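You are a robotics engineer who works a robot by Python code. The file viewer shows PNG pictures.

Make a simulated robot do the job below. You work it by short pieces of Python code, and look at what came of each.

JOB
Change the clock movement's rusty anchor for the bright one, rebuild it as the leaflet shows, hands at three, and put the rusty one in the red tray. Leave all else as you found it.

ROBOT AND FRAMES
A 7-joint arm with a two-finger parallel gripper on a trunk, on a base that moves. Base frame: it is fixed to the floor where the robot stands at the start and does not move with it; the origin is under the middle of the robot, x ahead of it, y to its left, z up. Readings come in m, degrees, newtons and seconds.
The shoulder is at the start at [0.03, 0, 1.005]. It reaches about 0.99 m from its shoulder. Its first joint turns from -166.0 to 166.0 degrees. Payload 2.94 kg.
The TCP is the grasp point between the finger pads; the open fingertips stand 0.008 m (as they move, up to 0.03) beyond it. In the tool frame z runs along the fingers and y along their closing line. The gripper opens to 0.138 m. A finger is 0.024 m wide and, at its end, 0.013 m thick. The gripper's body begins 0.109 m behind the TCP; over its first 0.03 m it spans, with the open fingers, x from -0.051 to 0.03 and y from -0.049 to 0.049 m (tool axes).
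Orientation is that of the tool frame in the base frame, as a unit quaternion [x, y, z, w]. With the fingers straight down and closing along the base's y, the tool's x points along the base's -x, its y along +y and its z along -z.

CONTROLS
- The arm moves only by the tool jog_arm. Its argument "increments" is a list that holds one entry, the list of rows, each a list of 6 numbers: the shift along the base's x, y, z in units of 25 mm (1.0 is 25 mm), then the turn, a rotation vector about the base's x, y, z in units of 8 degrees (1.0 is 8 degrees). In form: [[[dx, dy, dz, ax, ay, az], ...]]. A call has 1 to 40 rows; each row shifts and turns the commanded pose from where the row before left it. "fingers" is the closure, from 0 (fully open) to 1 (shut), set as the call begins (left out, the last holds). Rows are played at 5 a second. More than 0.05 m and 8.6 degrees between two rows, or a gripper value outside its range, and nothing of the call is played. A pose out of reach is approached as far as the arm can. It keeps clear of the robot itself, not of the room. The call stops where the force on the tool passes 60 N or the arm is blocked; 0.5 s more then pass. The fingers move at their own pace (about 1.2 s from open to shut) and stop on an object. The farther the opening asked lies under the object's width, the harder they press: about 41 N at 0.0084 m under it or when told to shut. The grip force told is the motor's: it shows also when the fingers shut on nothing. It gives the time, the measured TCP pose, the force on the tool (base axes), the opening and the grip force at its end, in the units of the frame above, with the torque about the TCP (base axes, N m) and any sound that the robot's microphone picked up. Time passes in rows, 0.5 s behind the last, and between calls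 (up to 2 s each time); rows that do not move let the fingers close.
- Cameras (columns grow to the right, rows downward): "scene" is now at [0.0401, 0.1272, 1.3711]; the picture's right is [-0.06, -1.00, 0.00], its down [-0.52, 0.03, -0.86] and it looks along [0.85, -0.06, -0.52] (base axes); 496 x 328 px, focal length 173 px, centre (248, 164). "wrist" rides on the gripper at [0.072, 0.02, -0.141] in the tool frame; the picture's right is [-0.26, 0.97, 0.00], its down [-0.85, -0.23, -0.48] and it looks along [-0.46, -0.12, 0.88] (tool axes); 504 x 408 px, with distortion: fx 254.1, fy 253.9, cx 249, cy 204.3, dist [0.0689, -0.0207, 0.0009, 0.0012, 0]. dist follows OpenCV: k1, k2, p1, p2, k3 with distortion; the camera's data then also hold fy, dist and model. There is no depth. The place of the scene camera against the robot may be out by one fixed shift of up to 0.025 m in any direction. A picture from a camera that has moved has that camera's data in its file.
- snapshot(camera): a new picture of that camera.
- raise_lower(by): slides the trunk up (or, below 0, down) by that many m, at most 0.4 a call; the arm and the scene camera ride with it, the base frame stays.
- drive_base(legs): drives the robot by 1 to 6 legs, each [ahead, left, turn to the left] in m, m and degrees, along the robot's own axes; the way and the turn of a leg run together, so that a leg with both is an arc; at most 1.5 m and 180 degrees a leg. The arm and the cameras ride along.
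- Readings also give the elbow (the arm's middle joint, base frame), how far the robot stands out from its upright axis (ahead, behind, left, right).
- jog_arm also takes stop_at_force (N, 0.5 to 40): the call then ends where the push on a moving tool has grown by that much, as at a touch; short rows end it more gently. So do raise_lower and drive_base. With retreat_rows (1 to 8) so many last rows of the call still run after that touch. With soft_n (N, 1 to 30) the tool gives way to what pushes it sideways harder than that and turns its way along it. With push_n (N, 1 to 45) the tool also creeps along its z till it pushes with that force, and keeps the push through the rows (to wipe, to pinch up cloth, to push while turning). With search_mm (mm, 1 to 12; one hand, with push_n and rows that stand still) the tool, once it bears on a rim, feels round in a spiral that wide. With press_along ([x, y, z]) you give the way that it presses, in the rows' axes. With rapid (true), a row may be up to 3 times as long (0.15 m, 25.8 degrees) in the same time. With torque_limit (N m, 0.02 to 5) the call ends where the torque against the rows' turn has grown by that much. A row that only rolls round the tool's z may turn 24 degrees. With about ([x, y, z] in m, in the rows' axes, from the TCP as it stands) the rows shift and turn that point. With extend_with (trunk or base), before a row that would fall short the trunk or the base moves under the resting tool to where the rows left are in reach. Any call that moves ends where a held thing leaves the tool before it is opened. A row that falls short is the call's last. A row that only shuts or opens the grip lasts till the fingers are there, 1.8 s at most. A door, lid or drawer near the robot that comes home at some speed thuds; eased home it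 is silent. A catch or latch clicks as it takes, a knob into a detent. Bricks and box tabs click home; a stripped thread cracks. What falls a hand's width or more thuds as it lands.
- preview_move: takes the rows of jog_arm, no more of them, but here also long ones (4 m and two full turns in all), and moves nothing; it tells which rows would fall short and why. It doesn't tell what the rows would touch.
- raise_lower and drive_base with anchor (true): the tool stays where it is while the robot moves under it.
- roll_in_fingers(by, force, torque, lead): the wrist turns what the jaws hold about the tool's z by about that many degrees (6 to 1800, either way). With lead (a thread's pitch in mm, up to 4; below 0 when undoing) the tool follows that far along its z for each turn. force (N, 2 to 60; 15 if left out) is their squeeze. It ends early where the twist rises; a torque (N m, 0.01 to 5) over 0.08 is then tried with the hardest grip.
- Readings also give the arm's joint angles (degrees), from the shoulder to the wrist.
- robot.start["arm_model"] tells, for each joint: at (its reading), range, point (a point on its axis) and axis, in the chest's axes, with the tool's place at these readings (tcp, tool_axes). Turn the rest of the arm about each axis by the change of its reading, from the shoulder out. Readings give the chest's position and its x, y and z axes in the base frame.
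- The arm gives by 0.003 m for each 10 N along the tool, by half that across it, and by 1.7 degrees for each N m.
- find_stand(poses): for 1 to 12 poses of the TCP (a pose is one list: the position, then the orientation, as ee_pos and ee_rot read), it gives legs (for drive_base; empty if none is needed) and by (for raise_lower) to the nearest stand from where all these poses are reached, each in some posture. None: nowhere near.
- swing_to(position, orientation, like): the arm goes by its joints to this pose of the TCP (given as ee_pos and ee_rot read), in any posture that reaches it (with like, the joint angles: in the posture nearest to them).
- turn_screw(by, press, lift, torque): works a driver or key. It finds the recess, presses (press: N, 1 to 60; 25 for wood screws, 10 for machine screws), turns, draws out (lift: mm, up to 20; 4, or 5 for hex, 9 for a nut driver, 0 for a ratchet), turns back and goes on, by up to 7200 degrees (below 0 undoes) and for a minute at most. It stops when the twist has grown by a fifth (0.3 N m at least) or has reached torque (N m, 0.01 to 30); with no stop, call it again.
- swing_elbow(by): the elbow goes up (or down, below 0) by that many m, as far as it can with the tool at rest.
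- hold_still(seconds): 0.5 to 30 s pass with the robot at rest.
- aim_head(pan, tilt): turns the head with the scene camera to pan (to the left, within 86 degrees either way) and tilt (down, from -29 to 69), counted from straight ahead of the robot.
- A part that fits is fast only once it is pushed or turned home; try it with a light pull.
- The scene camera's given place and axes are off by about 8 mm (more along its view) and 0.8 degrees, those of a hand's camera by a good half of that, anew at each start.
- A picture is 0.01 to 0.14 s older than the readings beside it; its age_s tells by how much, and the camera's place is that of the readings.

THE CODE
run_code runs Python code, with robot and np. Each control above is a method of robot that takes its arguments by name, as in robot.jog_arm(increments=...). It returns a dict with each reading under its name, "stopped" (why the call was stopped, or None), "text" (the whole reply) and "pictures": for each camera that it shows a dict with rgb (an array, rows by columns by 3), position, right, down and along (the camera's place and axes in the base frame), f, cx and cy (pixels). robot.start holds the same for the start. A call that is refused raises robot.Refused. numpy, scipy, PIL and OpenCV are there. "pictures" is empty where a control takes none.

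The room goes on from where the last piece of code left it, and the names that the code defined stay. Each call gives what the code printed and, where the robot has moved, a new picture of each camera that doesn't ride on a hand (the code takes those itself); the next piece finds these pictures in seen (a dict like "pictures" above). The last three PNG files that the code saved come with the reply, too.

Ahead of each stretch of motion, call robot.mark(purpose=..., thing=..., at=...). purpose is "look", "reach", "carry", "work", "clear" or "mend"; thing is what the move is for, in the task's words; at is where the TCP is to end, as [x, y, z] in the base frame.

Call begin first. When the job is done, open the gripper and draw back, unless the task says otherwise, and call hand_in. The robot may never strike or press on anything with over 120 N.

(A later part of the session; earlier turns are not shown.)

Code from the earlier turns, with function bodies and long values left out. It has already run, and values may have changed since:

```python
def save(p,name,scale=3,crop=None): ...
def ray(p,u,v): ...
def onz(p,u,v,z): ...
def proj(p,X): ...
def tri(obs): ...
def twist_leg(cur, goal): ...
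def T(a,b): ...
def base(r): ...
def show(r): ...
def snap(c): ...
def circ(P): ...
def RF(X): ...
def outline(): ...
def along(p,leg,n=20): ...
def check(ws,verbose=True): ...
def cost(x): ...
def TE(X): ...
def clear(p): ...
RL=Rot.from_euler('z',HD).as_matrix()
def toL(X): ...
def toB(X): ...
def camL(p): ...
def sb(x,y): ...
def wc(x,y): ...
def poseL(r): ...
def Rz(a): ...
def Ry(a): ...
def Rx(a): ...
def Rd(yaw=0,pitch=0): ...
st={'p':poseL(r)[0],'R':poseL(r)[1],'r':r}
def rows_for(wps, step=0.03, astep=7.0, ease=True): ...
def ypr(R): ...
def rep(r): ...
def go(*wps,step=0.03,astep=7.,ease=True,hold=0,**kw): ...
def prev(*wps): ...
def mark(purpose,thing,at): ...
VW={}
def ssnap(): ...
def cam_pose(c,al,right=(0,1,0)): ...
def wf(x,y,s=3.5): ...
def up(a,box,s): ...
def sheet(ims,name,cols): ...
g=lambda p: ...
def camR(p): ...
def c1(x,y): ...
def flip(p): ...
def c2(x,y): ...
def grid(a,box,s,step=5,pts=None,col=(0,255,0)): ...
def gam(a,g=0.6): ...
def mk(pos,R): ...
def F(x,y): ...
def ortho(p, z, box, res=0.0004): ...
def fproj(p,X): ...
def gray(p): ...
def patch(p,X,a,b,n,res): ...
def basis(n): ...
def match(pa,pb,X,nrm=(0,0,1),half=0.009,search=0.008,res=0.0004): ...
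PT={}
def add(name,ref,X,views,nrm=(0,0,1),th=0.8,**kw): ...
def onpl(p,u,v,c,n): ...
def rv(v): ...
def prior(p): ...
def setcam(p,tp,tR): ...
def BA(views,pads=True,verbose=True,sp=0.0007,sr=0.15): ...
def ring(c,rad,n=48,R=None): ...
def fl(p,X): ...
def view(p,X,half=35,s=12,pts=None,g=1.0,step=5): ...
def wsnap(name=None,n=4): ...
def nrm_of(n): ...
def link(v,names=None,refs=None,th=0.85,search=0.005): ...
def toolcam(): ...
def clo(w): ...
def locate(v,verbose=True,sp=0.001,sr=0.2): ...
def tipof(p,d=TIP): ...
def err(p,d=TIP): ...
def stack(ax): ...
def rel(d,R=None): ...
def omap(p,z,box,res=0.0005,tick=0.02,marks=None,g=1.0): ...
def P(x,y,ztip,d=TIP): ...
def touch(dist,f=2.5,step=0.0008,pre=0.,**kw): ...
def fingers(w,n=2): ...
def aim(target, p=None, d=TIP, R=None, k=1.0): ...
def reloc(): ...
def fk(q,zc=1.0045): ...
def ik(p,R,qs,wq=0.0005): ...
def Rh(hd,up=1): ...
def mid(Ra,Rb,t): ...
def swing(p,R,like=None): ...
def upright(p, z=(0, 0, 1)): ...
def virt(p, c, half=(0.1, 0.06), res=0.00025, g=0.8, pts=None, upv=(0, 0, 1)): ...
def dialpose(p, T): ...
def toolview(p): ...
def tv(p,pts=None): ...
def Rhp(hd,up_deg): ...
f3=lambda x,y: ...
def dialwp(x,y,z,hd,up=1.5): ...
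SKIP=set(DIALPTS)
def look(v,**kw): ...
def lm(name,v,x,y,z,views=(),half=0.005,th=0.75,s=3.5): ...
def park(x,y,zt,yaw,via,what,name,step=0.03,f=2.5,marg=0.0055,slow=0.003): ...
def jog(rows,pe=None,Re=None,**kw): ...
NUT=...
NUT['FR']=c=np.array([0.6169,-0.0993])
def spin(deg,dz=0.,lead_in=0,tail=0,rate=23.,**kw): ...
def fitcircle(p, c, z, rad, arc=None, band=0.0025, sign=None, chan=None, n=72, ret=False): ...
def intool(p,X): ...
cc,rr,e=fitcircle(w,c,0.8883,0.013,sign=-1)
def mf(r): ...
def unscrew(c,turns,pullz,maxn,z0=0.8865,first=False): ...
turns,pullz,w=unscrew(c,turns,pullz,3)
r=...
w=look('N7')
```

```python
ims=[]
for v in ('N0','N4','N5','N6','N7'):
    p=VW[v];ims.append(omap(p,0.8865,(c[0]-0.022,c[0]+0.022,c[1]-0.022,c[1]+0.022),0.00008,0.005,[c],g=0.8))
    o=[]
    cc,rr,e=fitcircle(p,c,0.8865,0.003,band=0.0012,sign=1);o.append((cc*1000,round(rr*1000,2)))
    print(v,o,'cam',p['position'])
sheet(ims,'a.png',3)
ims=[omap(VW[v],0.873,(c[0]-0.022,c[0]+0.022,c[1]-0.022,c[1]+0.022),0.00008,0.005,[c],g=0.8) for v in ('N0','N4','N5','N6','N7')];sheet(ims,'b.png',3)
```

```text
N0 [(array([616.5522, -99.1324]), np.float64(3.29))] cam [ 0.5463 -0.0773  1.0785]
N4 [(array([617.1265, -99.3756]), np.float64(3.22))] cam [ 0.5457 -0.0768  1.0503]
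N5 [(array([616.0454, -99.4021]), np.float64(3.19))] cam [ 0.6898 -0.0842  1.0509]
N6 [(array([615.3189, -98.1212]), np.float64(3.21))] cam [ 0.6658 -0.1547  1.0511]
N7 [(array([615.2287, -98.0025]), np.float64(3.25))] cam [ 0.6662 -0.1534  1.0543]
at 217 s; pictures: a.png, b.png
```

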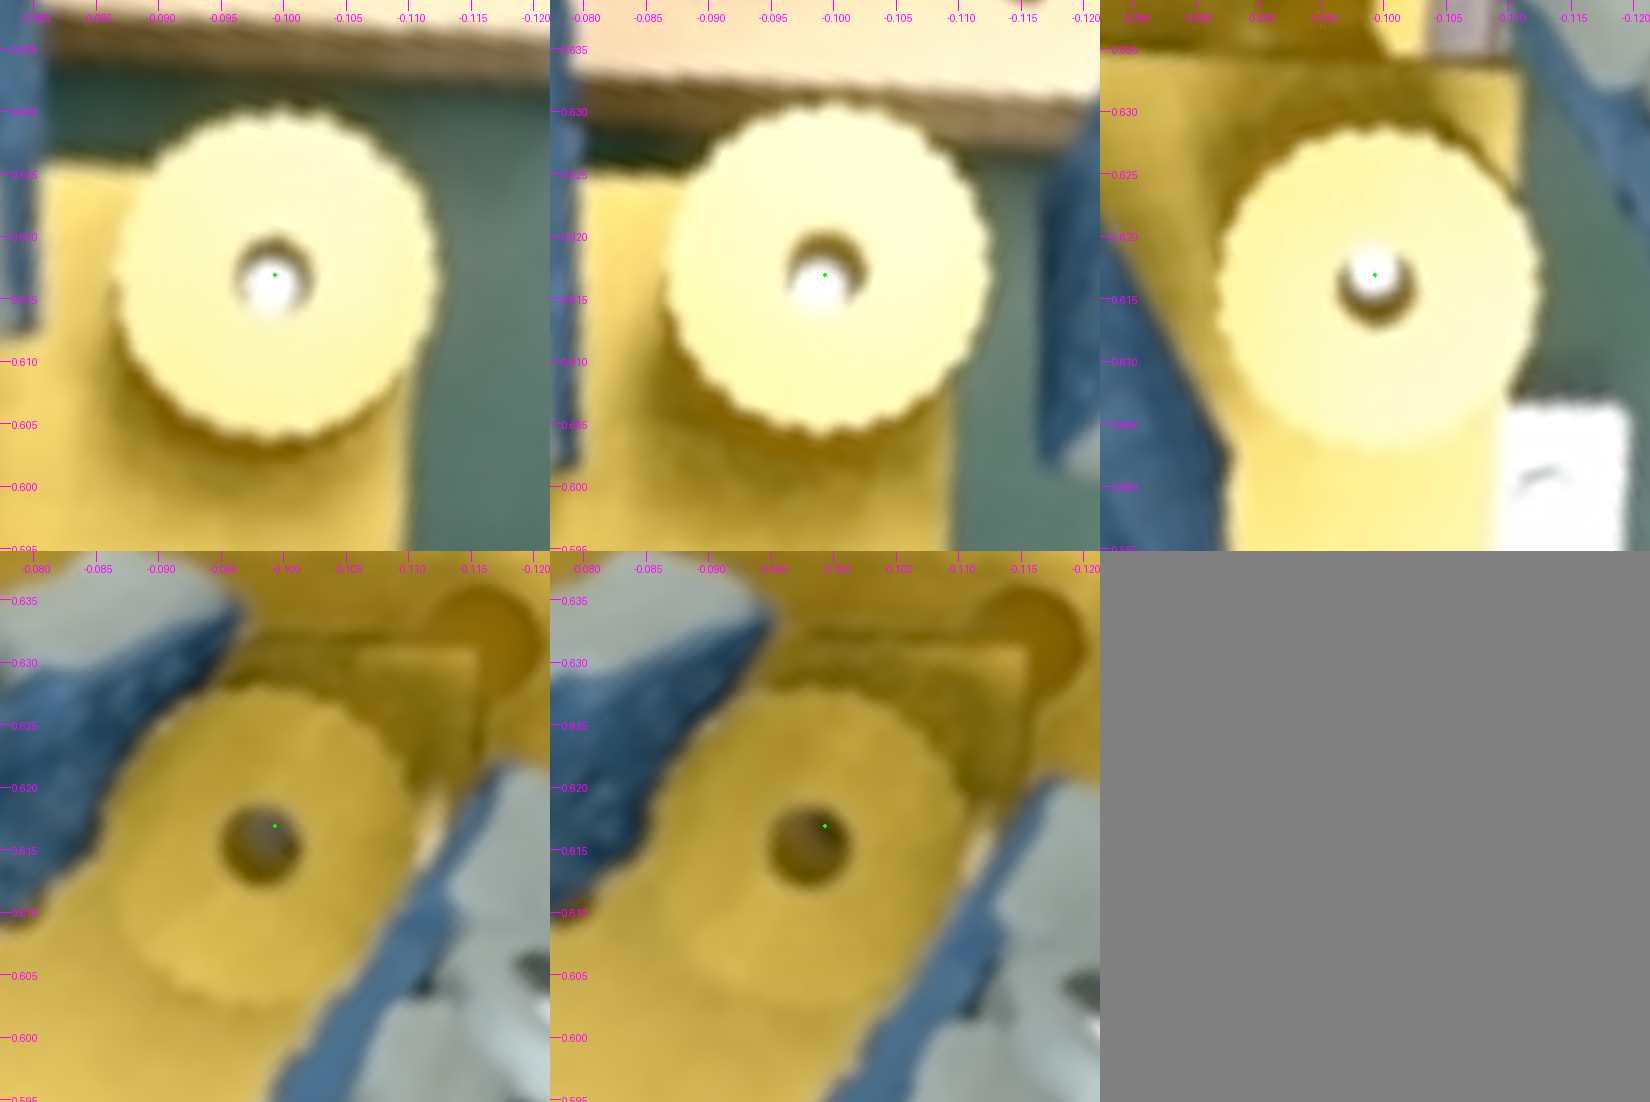

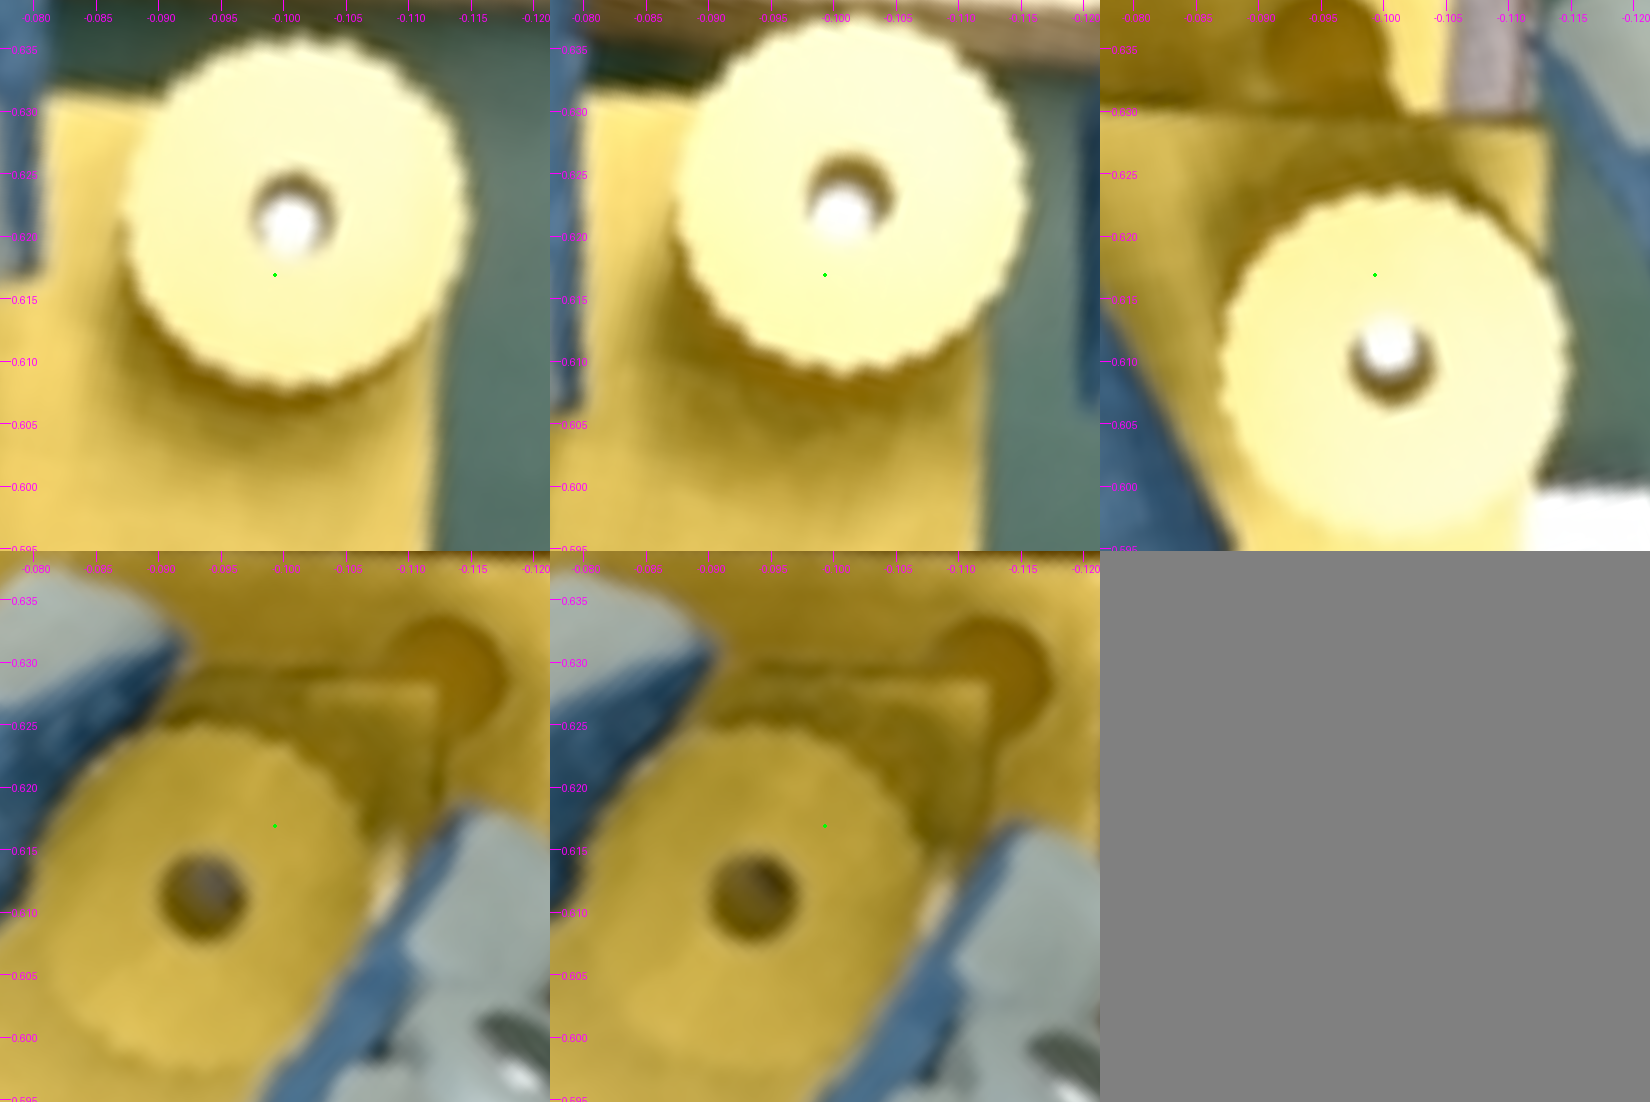

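```python
def stroke(c,turns,first=False,test=True,z0=0.8868,sw=300):
    global w
    zt=z0+turns/360*0.001+0.0184   # true TCP height wanted at the start of the stroke
    if not first:
        dz=float(np.clip(zt-w['ep'][2],-0.003,0.003))
        r=spin(-sw,dz=dz,lead_in=1,fingers=clo(0.034))
    r=spin(sw,dz=sw/360*0.001,lead_in=1,tail=0,fingers=clo(0.020));turns+=sw
    off=False
    if test:
        r=go(rel([0,0,0.004]),step=0.001,ease=False,stop_at_force=3.5,hold=1);off=not r['stopped']
    w=wsnap('tmp');link('tmp',names=[n for n in PT if n not in SKIP]);locate('tmp',False)
    cc,rr,e=fitcircle(w,c+(c-w['position'][:2])*(turns/360*0.001/0.165),z0,0.0032,band=0.0012,sign=1)
    u=c-w['position'][:2];rise=(cc-c)@u/(u@u)*(w['position'][2]-z0)
    print('   turns',turns,'off',off,'TCP',w['ep'],'rise %.1f'%(rise*1000))
    for d in PT.values(): d.pop('tmp',None)
    return turns,off
c=NUT['FR']=np.array([0.6168,-0.0993])
for k in range(3):
    turns,off=stroke(c,turns)
    if off: break
view(w,[*c,0.89],45,9).save('a.png')
```

```text
t 221.3 p [ 0.617  -0.0981  0.9074] ypr [-149.82   -0.07   -0.36] F [-0.2 -1.  -0.1] T [-0.01 -0.03  0.  ] w 0.0338 f 0.0 q [1.9, 39.9, -13.4, 70.0, 9.4, 71.4, 134.6] ["joints allow a turn about the tool's z of: [50.0, -340.0]"]
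t 225.7 p [ 0.617  -0.0986  0.9077] ypr [149.94  -0.11  -0.12] F [-2.3  0.4 -1.6] T [ 0.03 -0.04  0.01] w 0.0238 f 13.4 q [35.7, 46.7, 47.4, 70.7, -33.4, 75.9, -139.7] ["joints allow a turn about the tool's z of: [350.0, -40.0]"]
t 227.0 p [ 0.617  -0.0986  0.9078] ypr [149.71  -0.11  -0.  ] F [-1.8  0.2  0.2] T [-0.01  0.02  0.01] w 0.0238 f 13.2 q [35.6, 46.7, 47.3, 70.7, -33.4, 75.9, -139.7] ["joints allow a turn about the tool's z of: [350.0, -40.0]", "stopped in row 4: the force on the tool changed by as much as was asked; the commanded pose now lies on the row's line, as far along as the tool got"]
   turns 1260 off False TCP [ 0.6167 -0.0994  0.9073] rise 5.0
t 231.7 p [ 0.616  -0.1     0.9092] ypr [-150.13   -0.07   -0.36] F [ 0.4 -1.3  0.3] T [-0.02 -0.02 -0.02] w 0.0341 f 0.1 q [1.6, 39.8, -14.1, 70.0, 9.9, 71.5, 134.3] ["joints allow a turn about the tool's z of: [50.0, -340.0]"]
t 235.8 p [ 0.6159 -0.1003  0.91  ] ypr [149.94   0.12  -0.34] F [ 0.2  1.4 -0.1] T [ 0.   -0.01  0.01] w 0.0255 f 17.2 q [35.3, 46.4, 46.5, 70.2, -32.4, 76.2, -140.7] ["joints allow a turn about the tool's z of: [350.0, -40.0]"]
t 237.7 p [ 0.6171 -0.0974  0.9129] ypr [149.94   0.12  -0.34] F [ 1.   0.2 -0.3] T [ 0.   -0.01  0.  ] w 0.0255 f 17.0 q [35.1, 46.2, 46.5, 69.9, -32.2, 76.6, -140.7] ["joints allow a turn about the tool's z of: [350.0, -40.0]"]
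   turns 1560 off True TCP [ 0.617  -0.0991  0.9136] rise 8.7
at 238 s; pictures: scene, a.png
```

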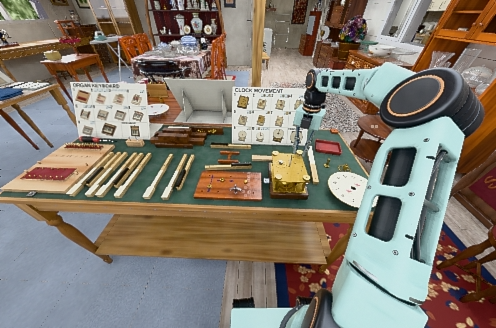

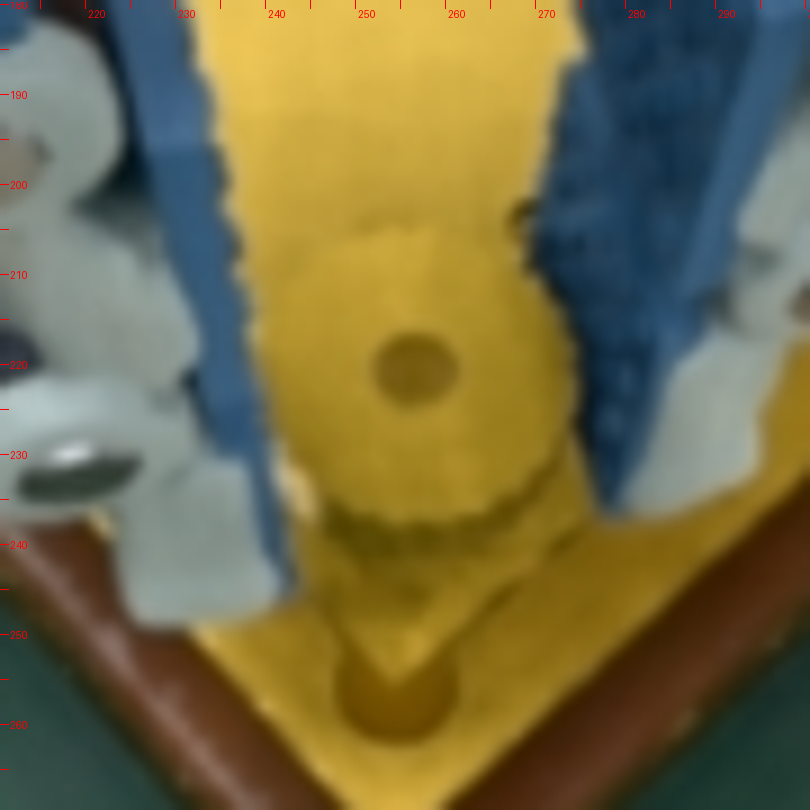

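```python
wFRin=w
mark('carry','the far right nut to the mat',P(0.605,-0.245,0.783))
r=go(rel([0,0,0.012]),step=0.004,ease=False,stop_at_force=5);assert not r['stopped']
w=look('N8');view(w,[*c,0.89],45,9).save('b.png')
w=park(0.605,-0.245,0.783,0,[(P(0.615,-0.13,0.915),Rd(125)),(P(0.608,-0.22,0.895),Rd(55)),(P(0.605,-0.245,0.855),Rd(10))],'the far right nut to the mat','FRp',marg=0.007,slow=0.004)
mark('clear','the far right nut',P(0.605,-0.245,0.83))
r=fingers(0.035,1);w=look('FRpc')
save(flip(w),'a.png',3)
```

```text
t 238.6 p [ 0.6164 -0.0991  0.9265] ypr [149.94   0.12  -0.34] F [ 0.3 -0.1 -0.8] T [ 0.01 -0.03  0.  ] w 0.0255 f 17.2 q [35.0, 45.6, 46.7, 68.6, -31.8, 78.2, -141.2] ["joints allow a turn about the tool's z of: [340.0, -40.0]"]
N8 9 pts med 0.20 max 1.01 est [ 0.6169 -0.0994  0.9262] est-cmd [-0.39 -0.34  0.06] [ 0.39 -0.28 -0.15]
t 244.0 p [ 0.603  -0.2451  0.8162] ypr [ 0.27 -0.17 -0.19] F [ 0.6 -0.4 -0.2] T [-0.04  0.05  0.02] w 0.0255 f 17.3 q [31.5, 50.4, 15.5, 66.7, -13.4, 64.7, -15.9] ["joints allow a turn about the tool's z of: [210.0, -170.0]"]
FRpa 3 pts med 0.08 max 0.16 est [ 0.6031 -0.2446  0.818 ] est-cmd [-1.89  0.43  0.01] [-0.11  0.11  0.16]
above by 0.0070128045105682935
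t 246.4 p [ 0.6035 -0.2459  0.8102] ypr [-0.2 -0.2 -0.3] F [ 0.8 -0.8  0.8] T [ 0.04 -0.02 -0.03] w 0.0255 f 17.3 q [31.4, 50.9, 15.3, 67.0, -13.4, 63.9, -15.4] ["joints allow a turn about the tool's z of: [210.0, -180.0]", "stopped in row 10: the force on the tool changed by as much as was asked; the commanded pose now lies on the row's line, as far along as the tool got"]
FRpb 3 pts med 0.08 max 0.12 est [ 0.6032 -0.245   0.8113] est-cmd [-1.84  0.05  1.07] [-0.13  0.16 -0.27]
tip [ 0.6031 -0.245   0.7833]
t 247.0 p [ 0.6034 -0.2458  0.8101] ypr [-0.2 -0.2 -0.3] F [-1.1 -0.7 -0.6] T [-0.02  0.01 -0.01] w 0.0355 f 0.1 q [31.4, 50.9, 15.3, 67.0, -13.4, 63.9, -15.4] ['mean force: [0.04, 0.3, 0.33]', "joints allow a turn about the tool's z of: [210.0, -180.0]"]
FRpc 3 pts med 0.08 max 0.11 est [ 0.6031 -0.2449  0.8113] est-cmd [-1.88  0.07  1.05] [-0.13  0.16 -0.27]
at 247 s; pictures: scene, b.png, a.png
```

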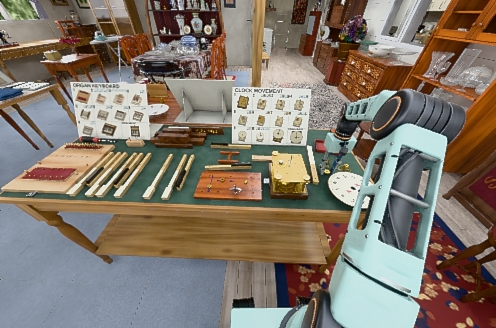

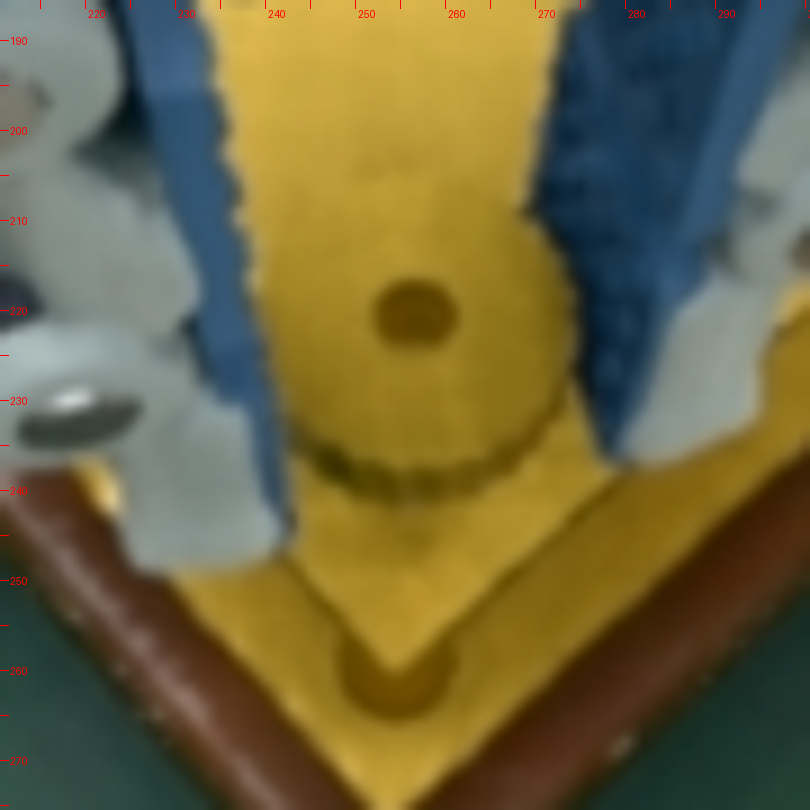

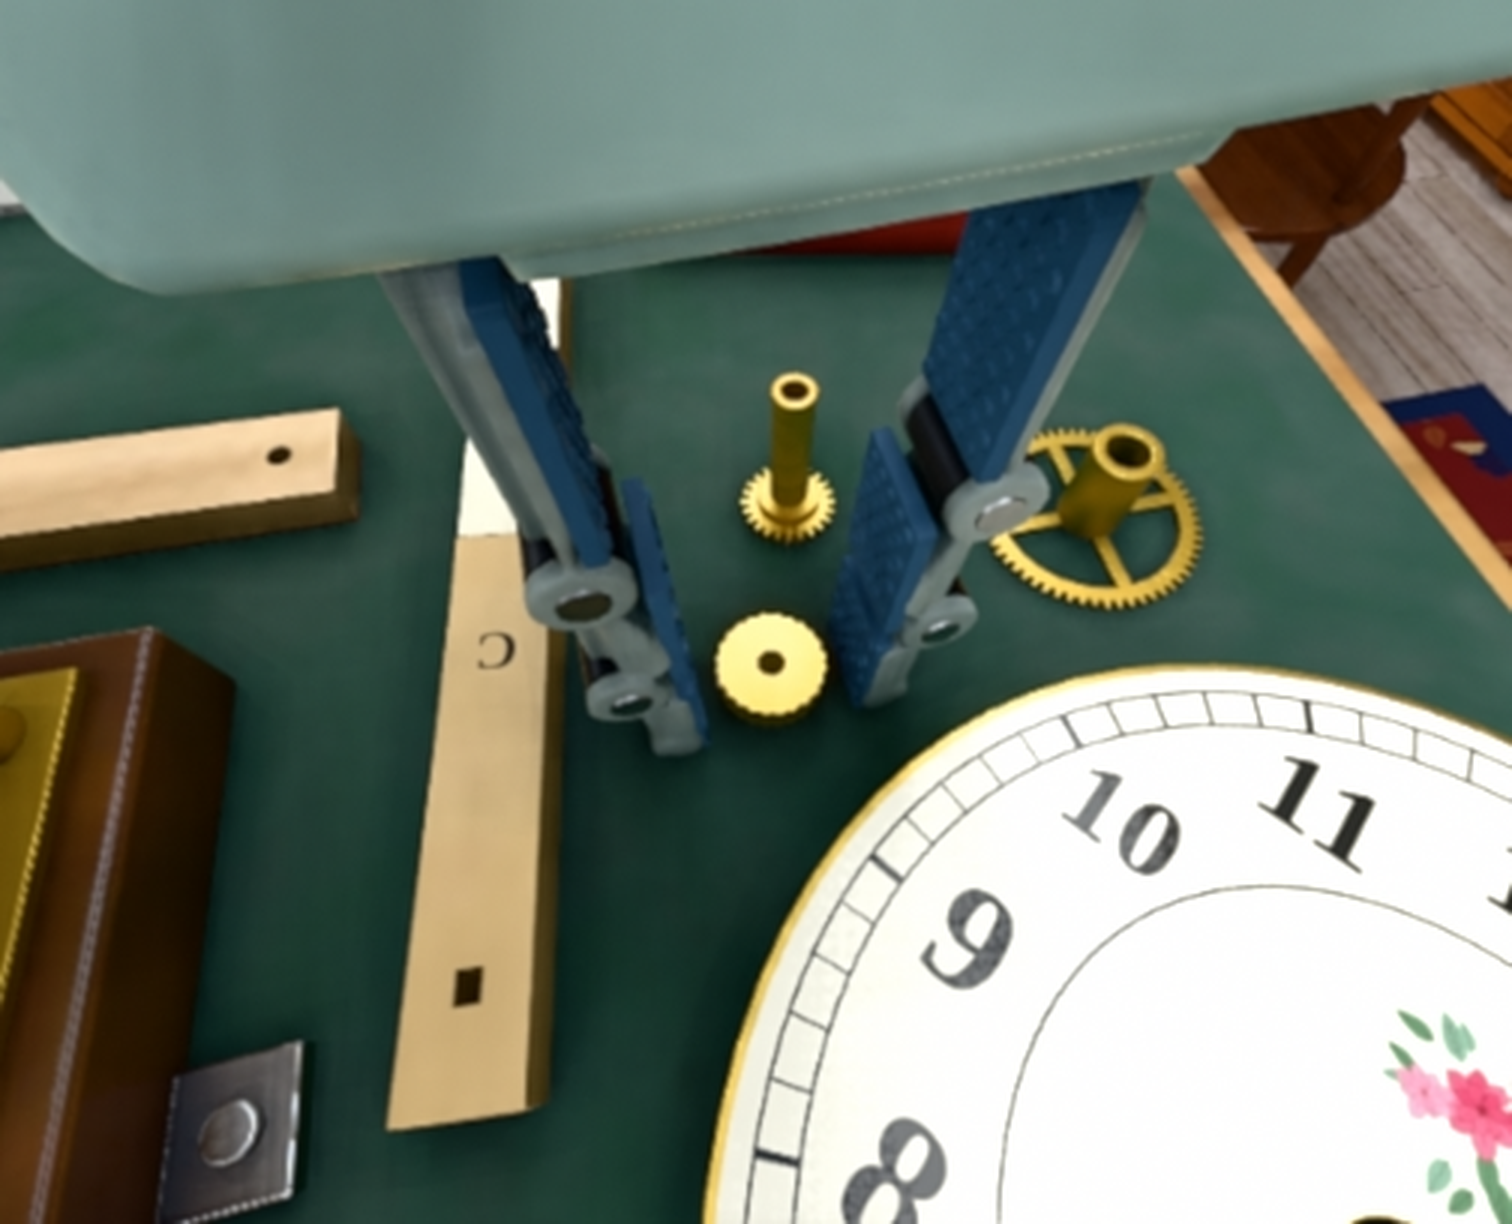

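```python
def nutlook(v,c,z=0.8868):
    w=look(v);cc,rr,e=fitcircle(w,c,z,0.0128,sign=-1,band=0.002);c2,r2,e2=fitcircle(w,cc,z,0.0031,band=0.001,sign=1)
    print('   nut',cc,round(rr,5),round(e,2),'hole',c2,'in tool',intool(w,[*cc,z])*1000);return w,cc
def yawway(y0,y1,pts):
    L=np.r_[0,np.cumsum([np.linalg.norm(b-a) for a,b in zip([st['p']]+pts[:-1],pts)])];L=(L-L[1])/(L[-1]-L[1])
    return [(p,Rd(y0+(y1-y0)*t)) for p,t in zip(pts,L[1:])]
c=NUT['NR']
mark('reach','the near right plate nut',P(*c,0.8775))
way=yawway(0,-150,[P(0.603,-0.245,0.835),P(0.585,-0.22,0.89),P(0.53,-0.16,0.912),P(0.49,-0.11,0.912),P(*c,0.903)])
r=go(*way,step=0.03,astep=8.4,hold=1)
w,cc=nutlook('NRa',c)
view(w,[*c,0.8868],45,9,[ring([*cc,0.8868],0.0128,30)]).save('a.png')
```

```text
t 252.1 p [ 0.4726 -0.0914  0.9306] ypr [-150.13   -0.17   -0.3 ] F [-0.4 -0.   0.2] T [ 0.01 -0.   -0.01] w 0.0355 f 0.1 q [1.8, 16.1, -12.2, 103.2, 4.2, 61.3, 134.6] ["joints allow a turn about the tool's z of: [40.0, -360.0]"]
code31:8: RuntimeWarning: overflow encountered in cast
  uv=fproj(p,P).reshape(2*n+1,2*n+1,2).astype(np.float32)
NRa 3 pts med 0.12 max 0.16 est [ 0.4746 -0.0921  0.9309] est-cmd [ 1.35  0.41 -0.12] [ 0.36  0.33 -0.22]
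   nut [ 0.4732 -0.0924] 0.01273 0.09 hole [ 0.4737 -0.0923] in tool [-1.2386 -0.0134 44.0808]
at 252 s; pictures: scene, a.png
```

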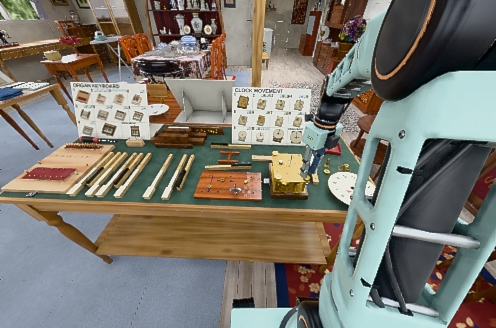

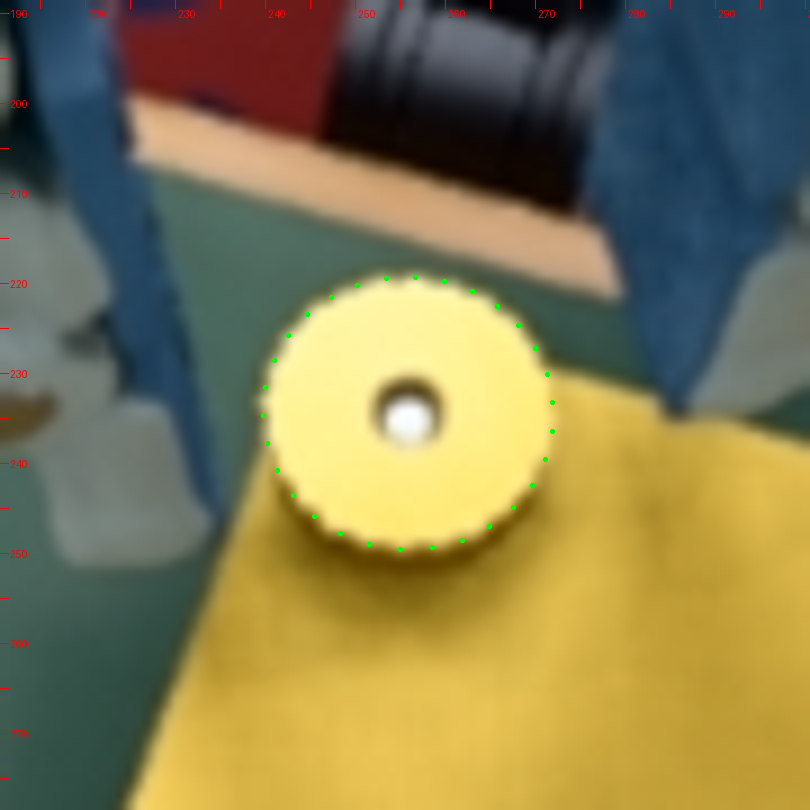

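```python
def undo(c,name,sw=305,n=5):
    global w
    r=go((aim([*c,0.8772],k=0.8),st['R']),step=0.012,hold=1,fingers=clo(0.034))
    w,cc=nutlook(name+'b',c);d=np.array([*c,0.8772])-tipof(w);print('corr',d);assert np.linalg.norm(d)<0.0025
    mark('work','unscrew the plate nut',P(*c,0.8815))
    r=go(rel(d),ease=False,fingers=clo(0.0185))
    tot=0
    for k in range(n):
        if k: r=spin(-sw,lead_in=1,fingers=clo(0.034))
        r=spin(sw,dz=sw/360*0.001,lead_in=1 if k else 2,fingers=clo(0.0185),torque_limit=0.6 if k==0 else None) if k==0 else spin(sw,dz=sw/360*0.001,lead_in=1,fingers=clo(0.0185))
        tot+=sw
        assert not r['stopped'] and np.linalg.norm(r['contact_force'])<9
    r=go(rel([0,0,0.004]),step=0.001,ease=False,stop_at_force=4,hold=1)
    if not r['stopped']: r=go(rel([0,0,0.012]),step=0.004,ease=False,stop_at_force=5)
    w=look(name+'c');view(w,[*c,0.895],45,9).save('a.png');return not r['stopped']
ok=undo(c,'NR');print(ok)
```

```text
t 253.3 p [ 0.4705 -0.0932  0.9054] ypr [-150.13   -0.02   -0.51] F [ 0.4 -0.  -0.4] T [-0.02  0.01 -0.01] w 0.0341 f 0.1 q [4.3, 17.5, -9.4, 105.6, 3.7, 57.4, 134.8] ["joints allow a turn about the tool's z of: [40.0, -360.0]"]
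NRb 3 pts med 0.09 max 0.10 est [ 0.4728 -0.0934  0.9055] est-cmd [ 0.51 -0.41  0.16] [ 0.38  0.35 -0.09]
   nut [ 0.4734 -0.0926] 0.0127 0.09 hole [ 0.4737 -0.0925] in tool [ 0.9808 -0.2219 18.6589]
corr [ 0.0006  0.0007 -0.0003]
t 254.1 p [ 0.4705 -0.093   0.9054] ypr [-150.23    0.19   -0.37] F [-2.3 -1.3  0.7] T [-0.08  0.04 -0.07] w 0.0252 f 23.8 q [4.1, 17.7, -9.5, 105.4, 3.6, 57.6, 135.1] ["joints allow a turn about the tool's z of: [40.0, -360.0]"]
t 257.9 p [ 0.4715 -0.0917  0.9067] ypr [155.1    0.11  -0.23] F [-0.5  1.5 -0.1] T [ 0.    0.   -0.03] w 0.0238 f 20.3 q [45.8, 21.6, 41.2, 105.6, -16.0, 58.8, -153.3] ["joints allow a turn about the tool's z of: [350.0, -60.0]"]
t 261.7 p [ 0.4699 -0.0928  0.9065] ypr [-150.39   -0.07   -0.36] F [-0.8 -0.5 -0.2] T [ 0.01 -0.03  0.  ] w 0.0346 f 0.1 q [1.9, 17.6, -12.2, 105.5, 4.8, 57.5, 134.2] ["joints allow a turn about the tool's z of: [40.0, -360.0]"]
t 265.8 p [ 0.4724 -0.0934  0.908 ] ypr [155.21  -0.36  -0.33] F [ 3.7 -0.7  0.7] T [ 0.02 -0.01  0.  ] w 0.0239 f 19.8 q [45.9, 21.3, 41.3, 105.7, -16.1, 58.6, -153.4] ["joints allow a turn about the tool's z of: [350.0, -60.0]"]
t 269.6 p [ 0.4712 -0.0928  0.908 ] ypr [-150.39   -0.02   -0.51] F [ 0.1  0.3 -0.3] T [0.01 0.03 0.02] w 0.0343 f 0.5 q [2.5, 17.7, -11.5, 105.0, 4.5, 58.1, 134.4] ["joints allow a turn about the tool's z of: [40.0, -360.0]"]
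t 273.7 p [ 0.4719 -0.0924  0.9087] ypr [155.21  -0.12  -0.11] F [ 3.2 -0.  -0.9] T [0.01 0.02 0.01] w 0.024 f 20.5 q [45.5, 21.2, 40.9, 105.5, -15.9, 59.0, -153.4] ["joints allow a turn about the tool's z of: [350.0, -60.0]"]
t 277.6 p [ 0.4721 -0.0933  0.9086] ypr [-150.23    0.02   -0.67] F [-0.1 -0.  -0.2] T [ 0.01 -0.    0.02] w 0.0343 f 0.1 q [2.5, 17.7, -11.5, 105.1, 4.5, 58.1, 134.3] ["joints allow a turn about the tool's z of: [40.0, -360.0]"]
t 281.6 p [ 0.472  -0.0922  0.9105] ypr [155.21  -0.25  -0.45] F [ 2.4 -1.7  0.5] T [ 0.   -0.01 -0.03] w 0.0243 f 19.7 q [45.8, 21.0, 41.2, 105.5, -15.7, 58.9, -153.6] ["joints allow a turn about the tool's z of: [350.0, -60.0]"]
t 285.5 p [ 0.4716 -0.0918  0.9109] ypr [-150.23    0.02   -0.67] F [-0.1  0.7 -0.7] T [ 0.01  0.   -0.02] w 0.0343 f 0.2 q [3.3, 17.5, -10.5, 104.8, 4.2, 58.4, 134.7] ["joints allow a turn about the tool's z of: [40.0, -360.0]"]
t 289.6 p [ 0.4722 -0.0923  0.912 ] ypr [154.98  -0.12  -0.23] F [-0.2  0.3 -0.2] T [-0.    0.04 -0.03] w 0.0253 f 24.2 q [45.5, 21.0, 41.0, 105.2, -15.7, 59.5, -153.4] ["joints allow a turn about the tool's z of: [350.0, -60.0]"]
t 290.8 p [ 0.4722 -0.093   0.9159] ypr [154.75  -0.12  -0.23] F [-0.2  0.5  0. ] T [-0.01 -0.04 -0.04] w 0.0253 f 23.7 q [45.6, 20.7, 41.0, 104.9, -15.4, 60.0, -153.5] ["joints allow a turn about the tool's z of: [350.0, -60.0]"]
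t 291.8 p [ 0.4719 -0.0931  0.9264] ypr [154.75  -0.12  -0.23] F [ 0.2 -0.2 -0.6] T [ 0.    0.   -0.01] w 0.0253 f 23.4 q [46.0, 19.8, 41.4, 103.8, -14.5, 61.8, -154.1] ["joints allow a turn about the tool's z of: [340.0, -60.0]"]
NRc 9 pts med 0.26 max 1.21 est [ 0.4737 -0.0936  0.9274] est-cmd [ 0.83 -1.36  2.11] [ 0.27 -0.21 -0.14]
True
at 292 s; pictures: scene, a.png
```

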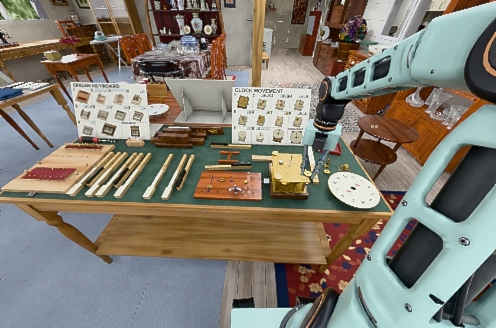

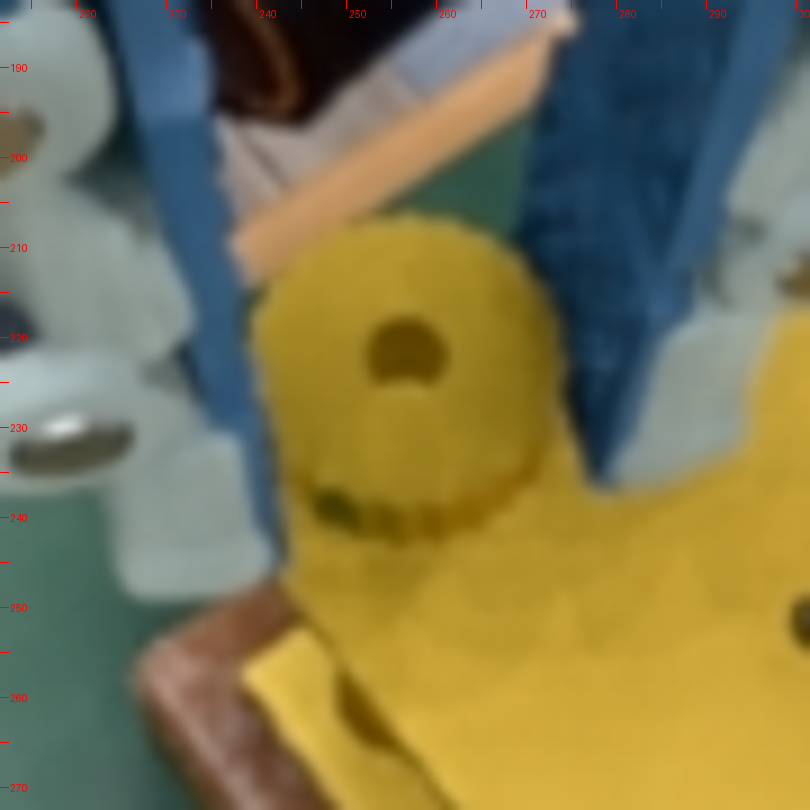

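```python
w=park(0.455,-0.16,0.784,90,[(P(0.468,-0.115,0.91),Rd(140)),(P(0.457,-0.155,0.89),Rd(105)),(P(0.455,-0.16,0.86),Rd(90))],'the near right nut to the mat','NRp',marg=0.007,slow=0.004)
mark('clear','the near right nut',P(0.455,-0.16,0.83))
r=fingers(0.035,1);w=look('NRpc');save(flip(w),'b.png',2)
c=NUT['NL']
mark('reach','the near left plate nut',P(*c,0.8775))
way=[(P(0.455,-0.16,0.85),Rd(90))]+[(P(0.455,-0.15,0.905),Rd(60)),(P(0.462,-0.09,0.915),Rd(-20)),(P(0.472,-0.02,0.915),Rd(-110)),(P(*c,0.903),Rd(-150))]
r=go(*way,step=0.03,astep=8.4,hold=1)
w,cc=nutlook('NLa',c)
view(w,[*c,0.8868],45,9,[ring([*cc,0.8868],0.0128,30)]).save('a.png')
```

```text
t 295.0 p [ 0.454  -0.1612  0.8207] ypr [90.02 -0.08 -0.31] F [ 0.1  0.2 -1. ] T [ 0.01 -0.   -0.01] w 0.0253 f 23.4 q [40.3, 26.7, 23.8, 110.5, -14.7, 45.4, -98.4] ["joints allow a turn about the tool's z of: [330.0, -110.0]"]
NRpa 2 pts med 0.07 max 0.07 est [ 0.4548 -0.1613  0.8212] est-cmd [-0.18 -1.25  2.19] [-0.07 -0.34 -0.16]
above by 0.009194366093590478
t 297.3 p [ 0.4549 -0.1603  0.813 ] ypr [90.02 -0.08 -0.31] F [0.6 0.  0.8] T [-0.   -0.01  0.02] w 0.0253 f 23.8 q [40.0, 27.4, 23.4, 110.8, -15.1, 44.4, -97.9] ["joints allow a turn about the tool's z of: [330.0, -110.0]", "stopped in row 9: the force on the tool changed by as much as was asked; the commanded pose now lies on the row's line, as far along as the tool got"]
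NRpb 1 pts med 0.01 max 0.01 est [ 0.4557 -0.1605  0.8134] est-cmd [ 0.67 -0.53  0.39] [-0.03 -0.13 -0.02]
tip [ 0.4557 -0.1605  0.7854]
t 297.9 p [ 0.4548 -0.1602  0.8129] ypr [90.02 -0.08 -0.31] F [-0.6  0.6  0.1] T [ 0.02 -0.03  0.06] w 0.0352 f 0.1 q [40.0, 27.4, 23.4, 110.8, -15.1, 44.4, -97.9] ['mean force: [0.28, -0.34, -0.52]', "joints allow a turn about the tool's z of: [330.0, -110.0]"]
NRpc 1 pts med 0.01 max 0.01 est [ 0.4556 -0.1605  0.8134] est-cmd [ 0.64 -0.51  0.36] [-0.03 -0.13 -0.02]
t 304.8 p [0.4766 0.0102 0.9299] ypr [-150.23    0.1    -0.06] F [-0.3 -0.8 -0.4] T [ 0.01  0.02 -0.01] w 0.0352 f 0.1 q [-0.4, 15.1, 1.0, 104.4, -0.2, 60.7, 151.7] ["joints allow a turn about the tool's z of: [20.0, -360.0]"]
NLa 10 pts med 0.22 max 0.49 est [0.4791 0.0111 0.9305] est-cmd [ 1.09 -0.23 -0.48] [ 0.03  0.45 -0.25]
   nut [0.478  0.0115] 0.01275 0.08 hole [0.4784 0.0115] in tool [-0.4471 -0.6928 43.7322]
at 305 s; pictures: scene, b.png, a.png
```

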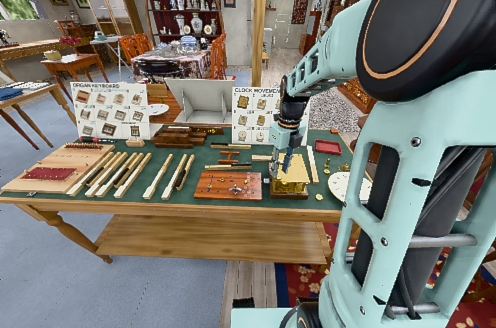

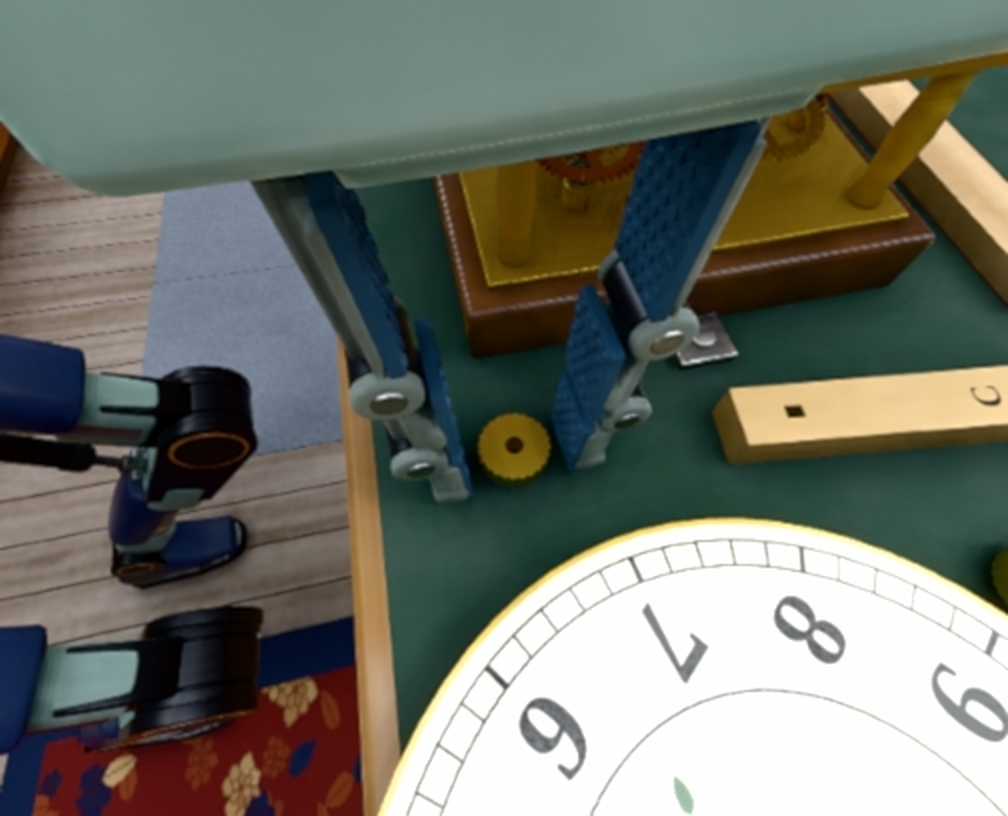

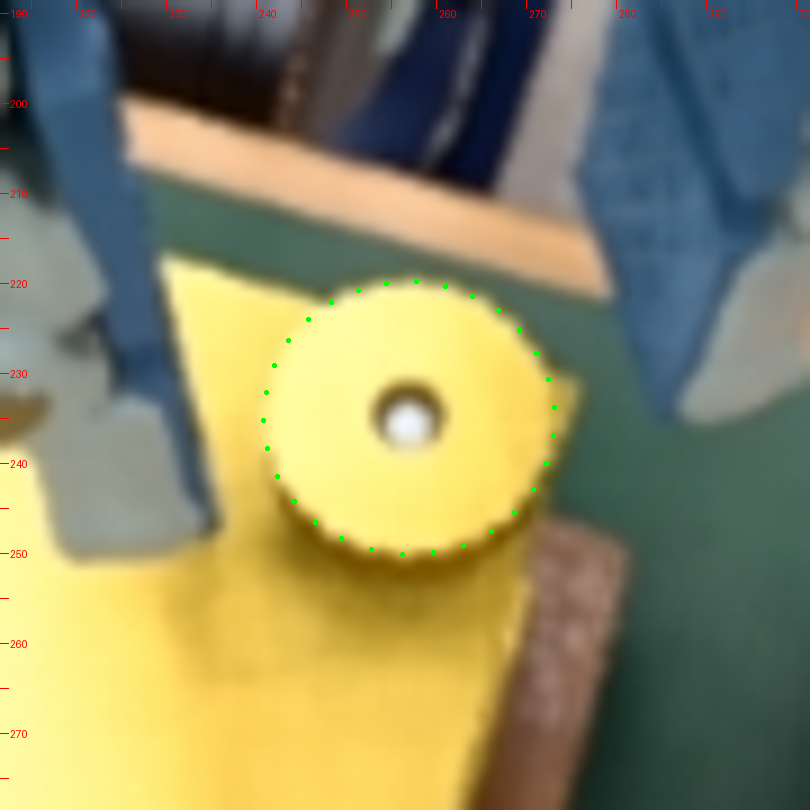

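```python
NUT['NL']=c=np.array([0.4780,0.0114])
ok=undo(c,'NL');print(ok)
```

```text
t 305.9 p [0.476  0.0102 0.9043] ypr [-149.98    0.14   -0.21] F [0.7 0.2 0.1] T [ 0.01 -0.02  0.02] w 0.0352 f 0.2 q [-0.5, 16.8, 0.9, 106.4, -0.2, 56.9, 151.5] ["joints allow a turn about the tool's z of: [20.0, -360.0]"]
NLb 8 pts med 0.30 max 0.44 est [0.479  0.0111 0.9055] est-cmd [ 1.7  -0.45 -0.13] [-0.    0.33 -0.15]
   nut [0.4782 0.0115] 0.01268 0.08 hole [0.4784 0.0117] in tool [-0.3882 -0.6753 18.6573]
corr [-0.0008  0.0003 -0.0003]
t 306.7 p [0.4758 0.0105 0.905 ] ypr [-150.13    0.14   -0.21] F [0.1 0.3 0.5] T [-0.01 -0.   -0.01] w 0.0251 f 23.6 q [-0.5, 16.7, 0.9, 106.6, -0.2, 56.9, 151.5] ["joints allow a turn about the tool's z of: [20.0, -360.0]"]
t 310.5 p [0.4759 0.012  0.9052] ypr [155.21  -0.36  -0.45] F [ 3.5  1.3 -3.2] T [-0.05 -0.02 -0.03] w 0.024 f 19.8 q [42.7, 24.6, 54.4, 107.2, -22.7, 59.5, -134.2] ["joints allow a turn about the tool's z of: [330.0, -70.0]"]
t 314.7 p [0.4748 0.0117 0.9059] ypr [-150.14   -0.14   -0.71] F [ 0.2 -0.5  0.5] T [0.02 0.04 0.01] w 0.0343 f 0.1 q [-2.6, 16.6, -1.8, 106.6, 1.3, 57.0, 150.4] ["joints allow a turn about the tool's z of: [20.0, -360.0]"]
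t 318.7 p [0.4756 0.0117 0.9063] ypr [155.1   -0.25  -0.57] F [ 3.   2.7 -0.7] T [0.   0.01 0.  ] w 0.024 f 19.1 q [41.5, 23.8, 52.6, 107.0, -21.5, 59.4, -135.2] ["joints allow a turn about the tool's z of: [330.0, -70.0]"]
t 322.6 p [0.4752 0.0111 0.9062] ypr [-150.24   -0.18   -0.56] F [-0.7  0.   0.1] T [-0.02  0.03 -0.01] w 0.0344 f 0.1 q [-3.7, 16.4, -3.1, 106.6, 1.6, 57.2, 150.0] ["joints allow a turn about the tool's z of: [20.0, -360.0]"]
t 326.4 p [0.477  0.0115 0.9079] ypr [155.1   -0.01  -0.34] F [3.  0.9 0.6] T [-0.02  0.   -0.06] w 0.0243 f 19.5 q [41.5, 23.9, 52.8, 106.6, -21.5, 59.9, -135.2] ["joints allow a turn about the tool's z of: [330.0, -70.0]"]
t 330.3 p [0.4757 0.0099 0.9087] ypr [-150.39    0.02   -0.67] F [ 0.5 -0.2  0.3] T [-0.03  0.01 -0.05] w 0.0343 f 0.0 q [-3.0, 16.5, -2.4, 106.4, 1.5, 57.4, 150.2] ["joints allow a turn about the tool's z of: [20.0, -360.0]"]
t 334.4 p [0.4765 0.0112 0.9093] ypr [155.33  -0.14  -0.57] F [ 3.2  2.6 -0.1] T [ 0.    0.   -0.02] w 0.0246 f 19.7 q [40.6, 23.0, 51.3, 106.8, -20.3, 59.4, -136.3] ["joints allow a turn about the tool's z of: [330.0, -70.0]"]
t 338.2 p [0.4762 0.011  0.9095] ypr [-150.39   -0.24   -0.66] F [ 0.2 -0.5  0.1] T [ 0.02 -0.02  0.  ] w 0.0341 f 0.1 q [-2.5, 16.3, -1.8, 106.3, 1.3, 57.5, 150.5] ["joints allow a turn about the tool's z of: [20.0, -360.0]"]
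t 342.2 p [0.4755 0.0108 0.9094] ypr [155.1   -0.02  -0.46] F [ 2.5 -0.  -1.1] T [ 0.04 -0.06  0.  ] w 0.0245 f 20.5 q [40.6, 23.0, 51.4, 106.5, -20.2, 60.0, -136.3] ["joints allow a turn about the tool's z of: [330.0, -70.0]"]
t 343.3 p [0.4754 0.0112 0.9139] ypr [155.1   -0.13  -0.45] F [ 0.6 -0.6 -0.3] T [ 0.01 -0.04 -0.01] w 0.0245 f 20.4 q [40.8, 22.6, 51.6, 106.2, -19.8, 60.4, -136.6] ["joints allow a turn about the tool's z of: [330.0, -70.0]"]
t 344.3 p [0.476  0.0104 0.9271] ypr [154.98  -0.02  -0.46] F [-0.3 -0.4  0.1] T [ 0.02 -0.01 -0.02] w 0.0245 f 20.1 q [41.5, 21.6, 52.2, 105.3, -18.7, 62.1, -137.5] ["joints allow a turn about the tool's z of: [330.0, -70.0]"]
NLc 9 pts med 0.15 max 0.50 est [0.4772 0.0096 0.9273] est-cmd [ 0.73 -2.25  1.71] [ 0.53 -0.2   0.04]
True
at 344 s; pictures: scene, a.png
```

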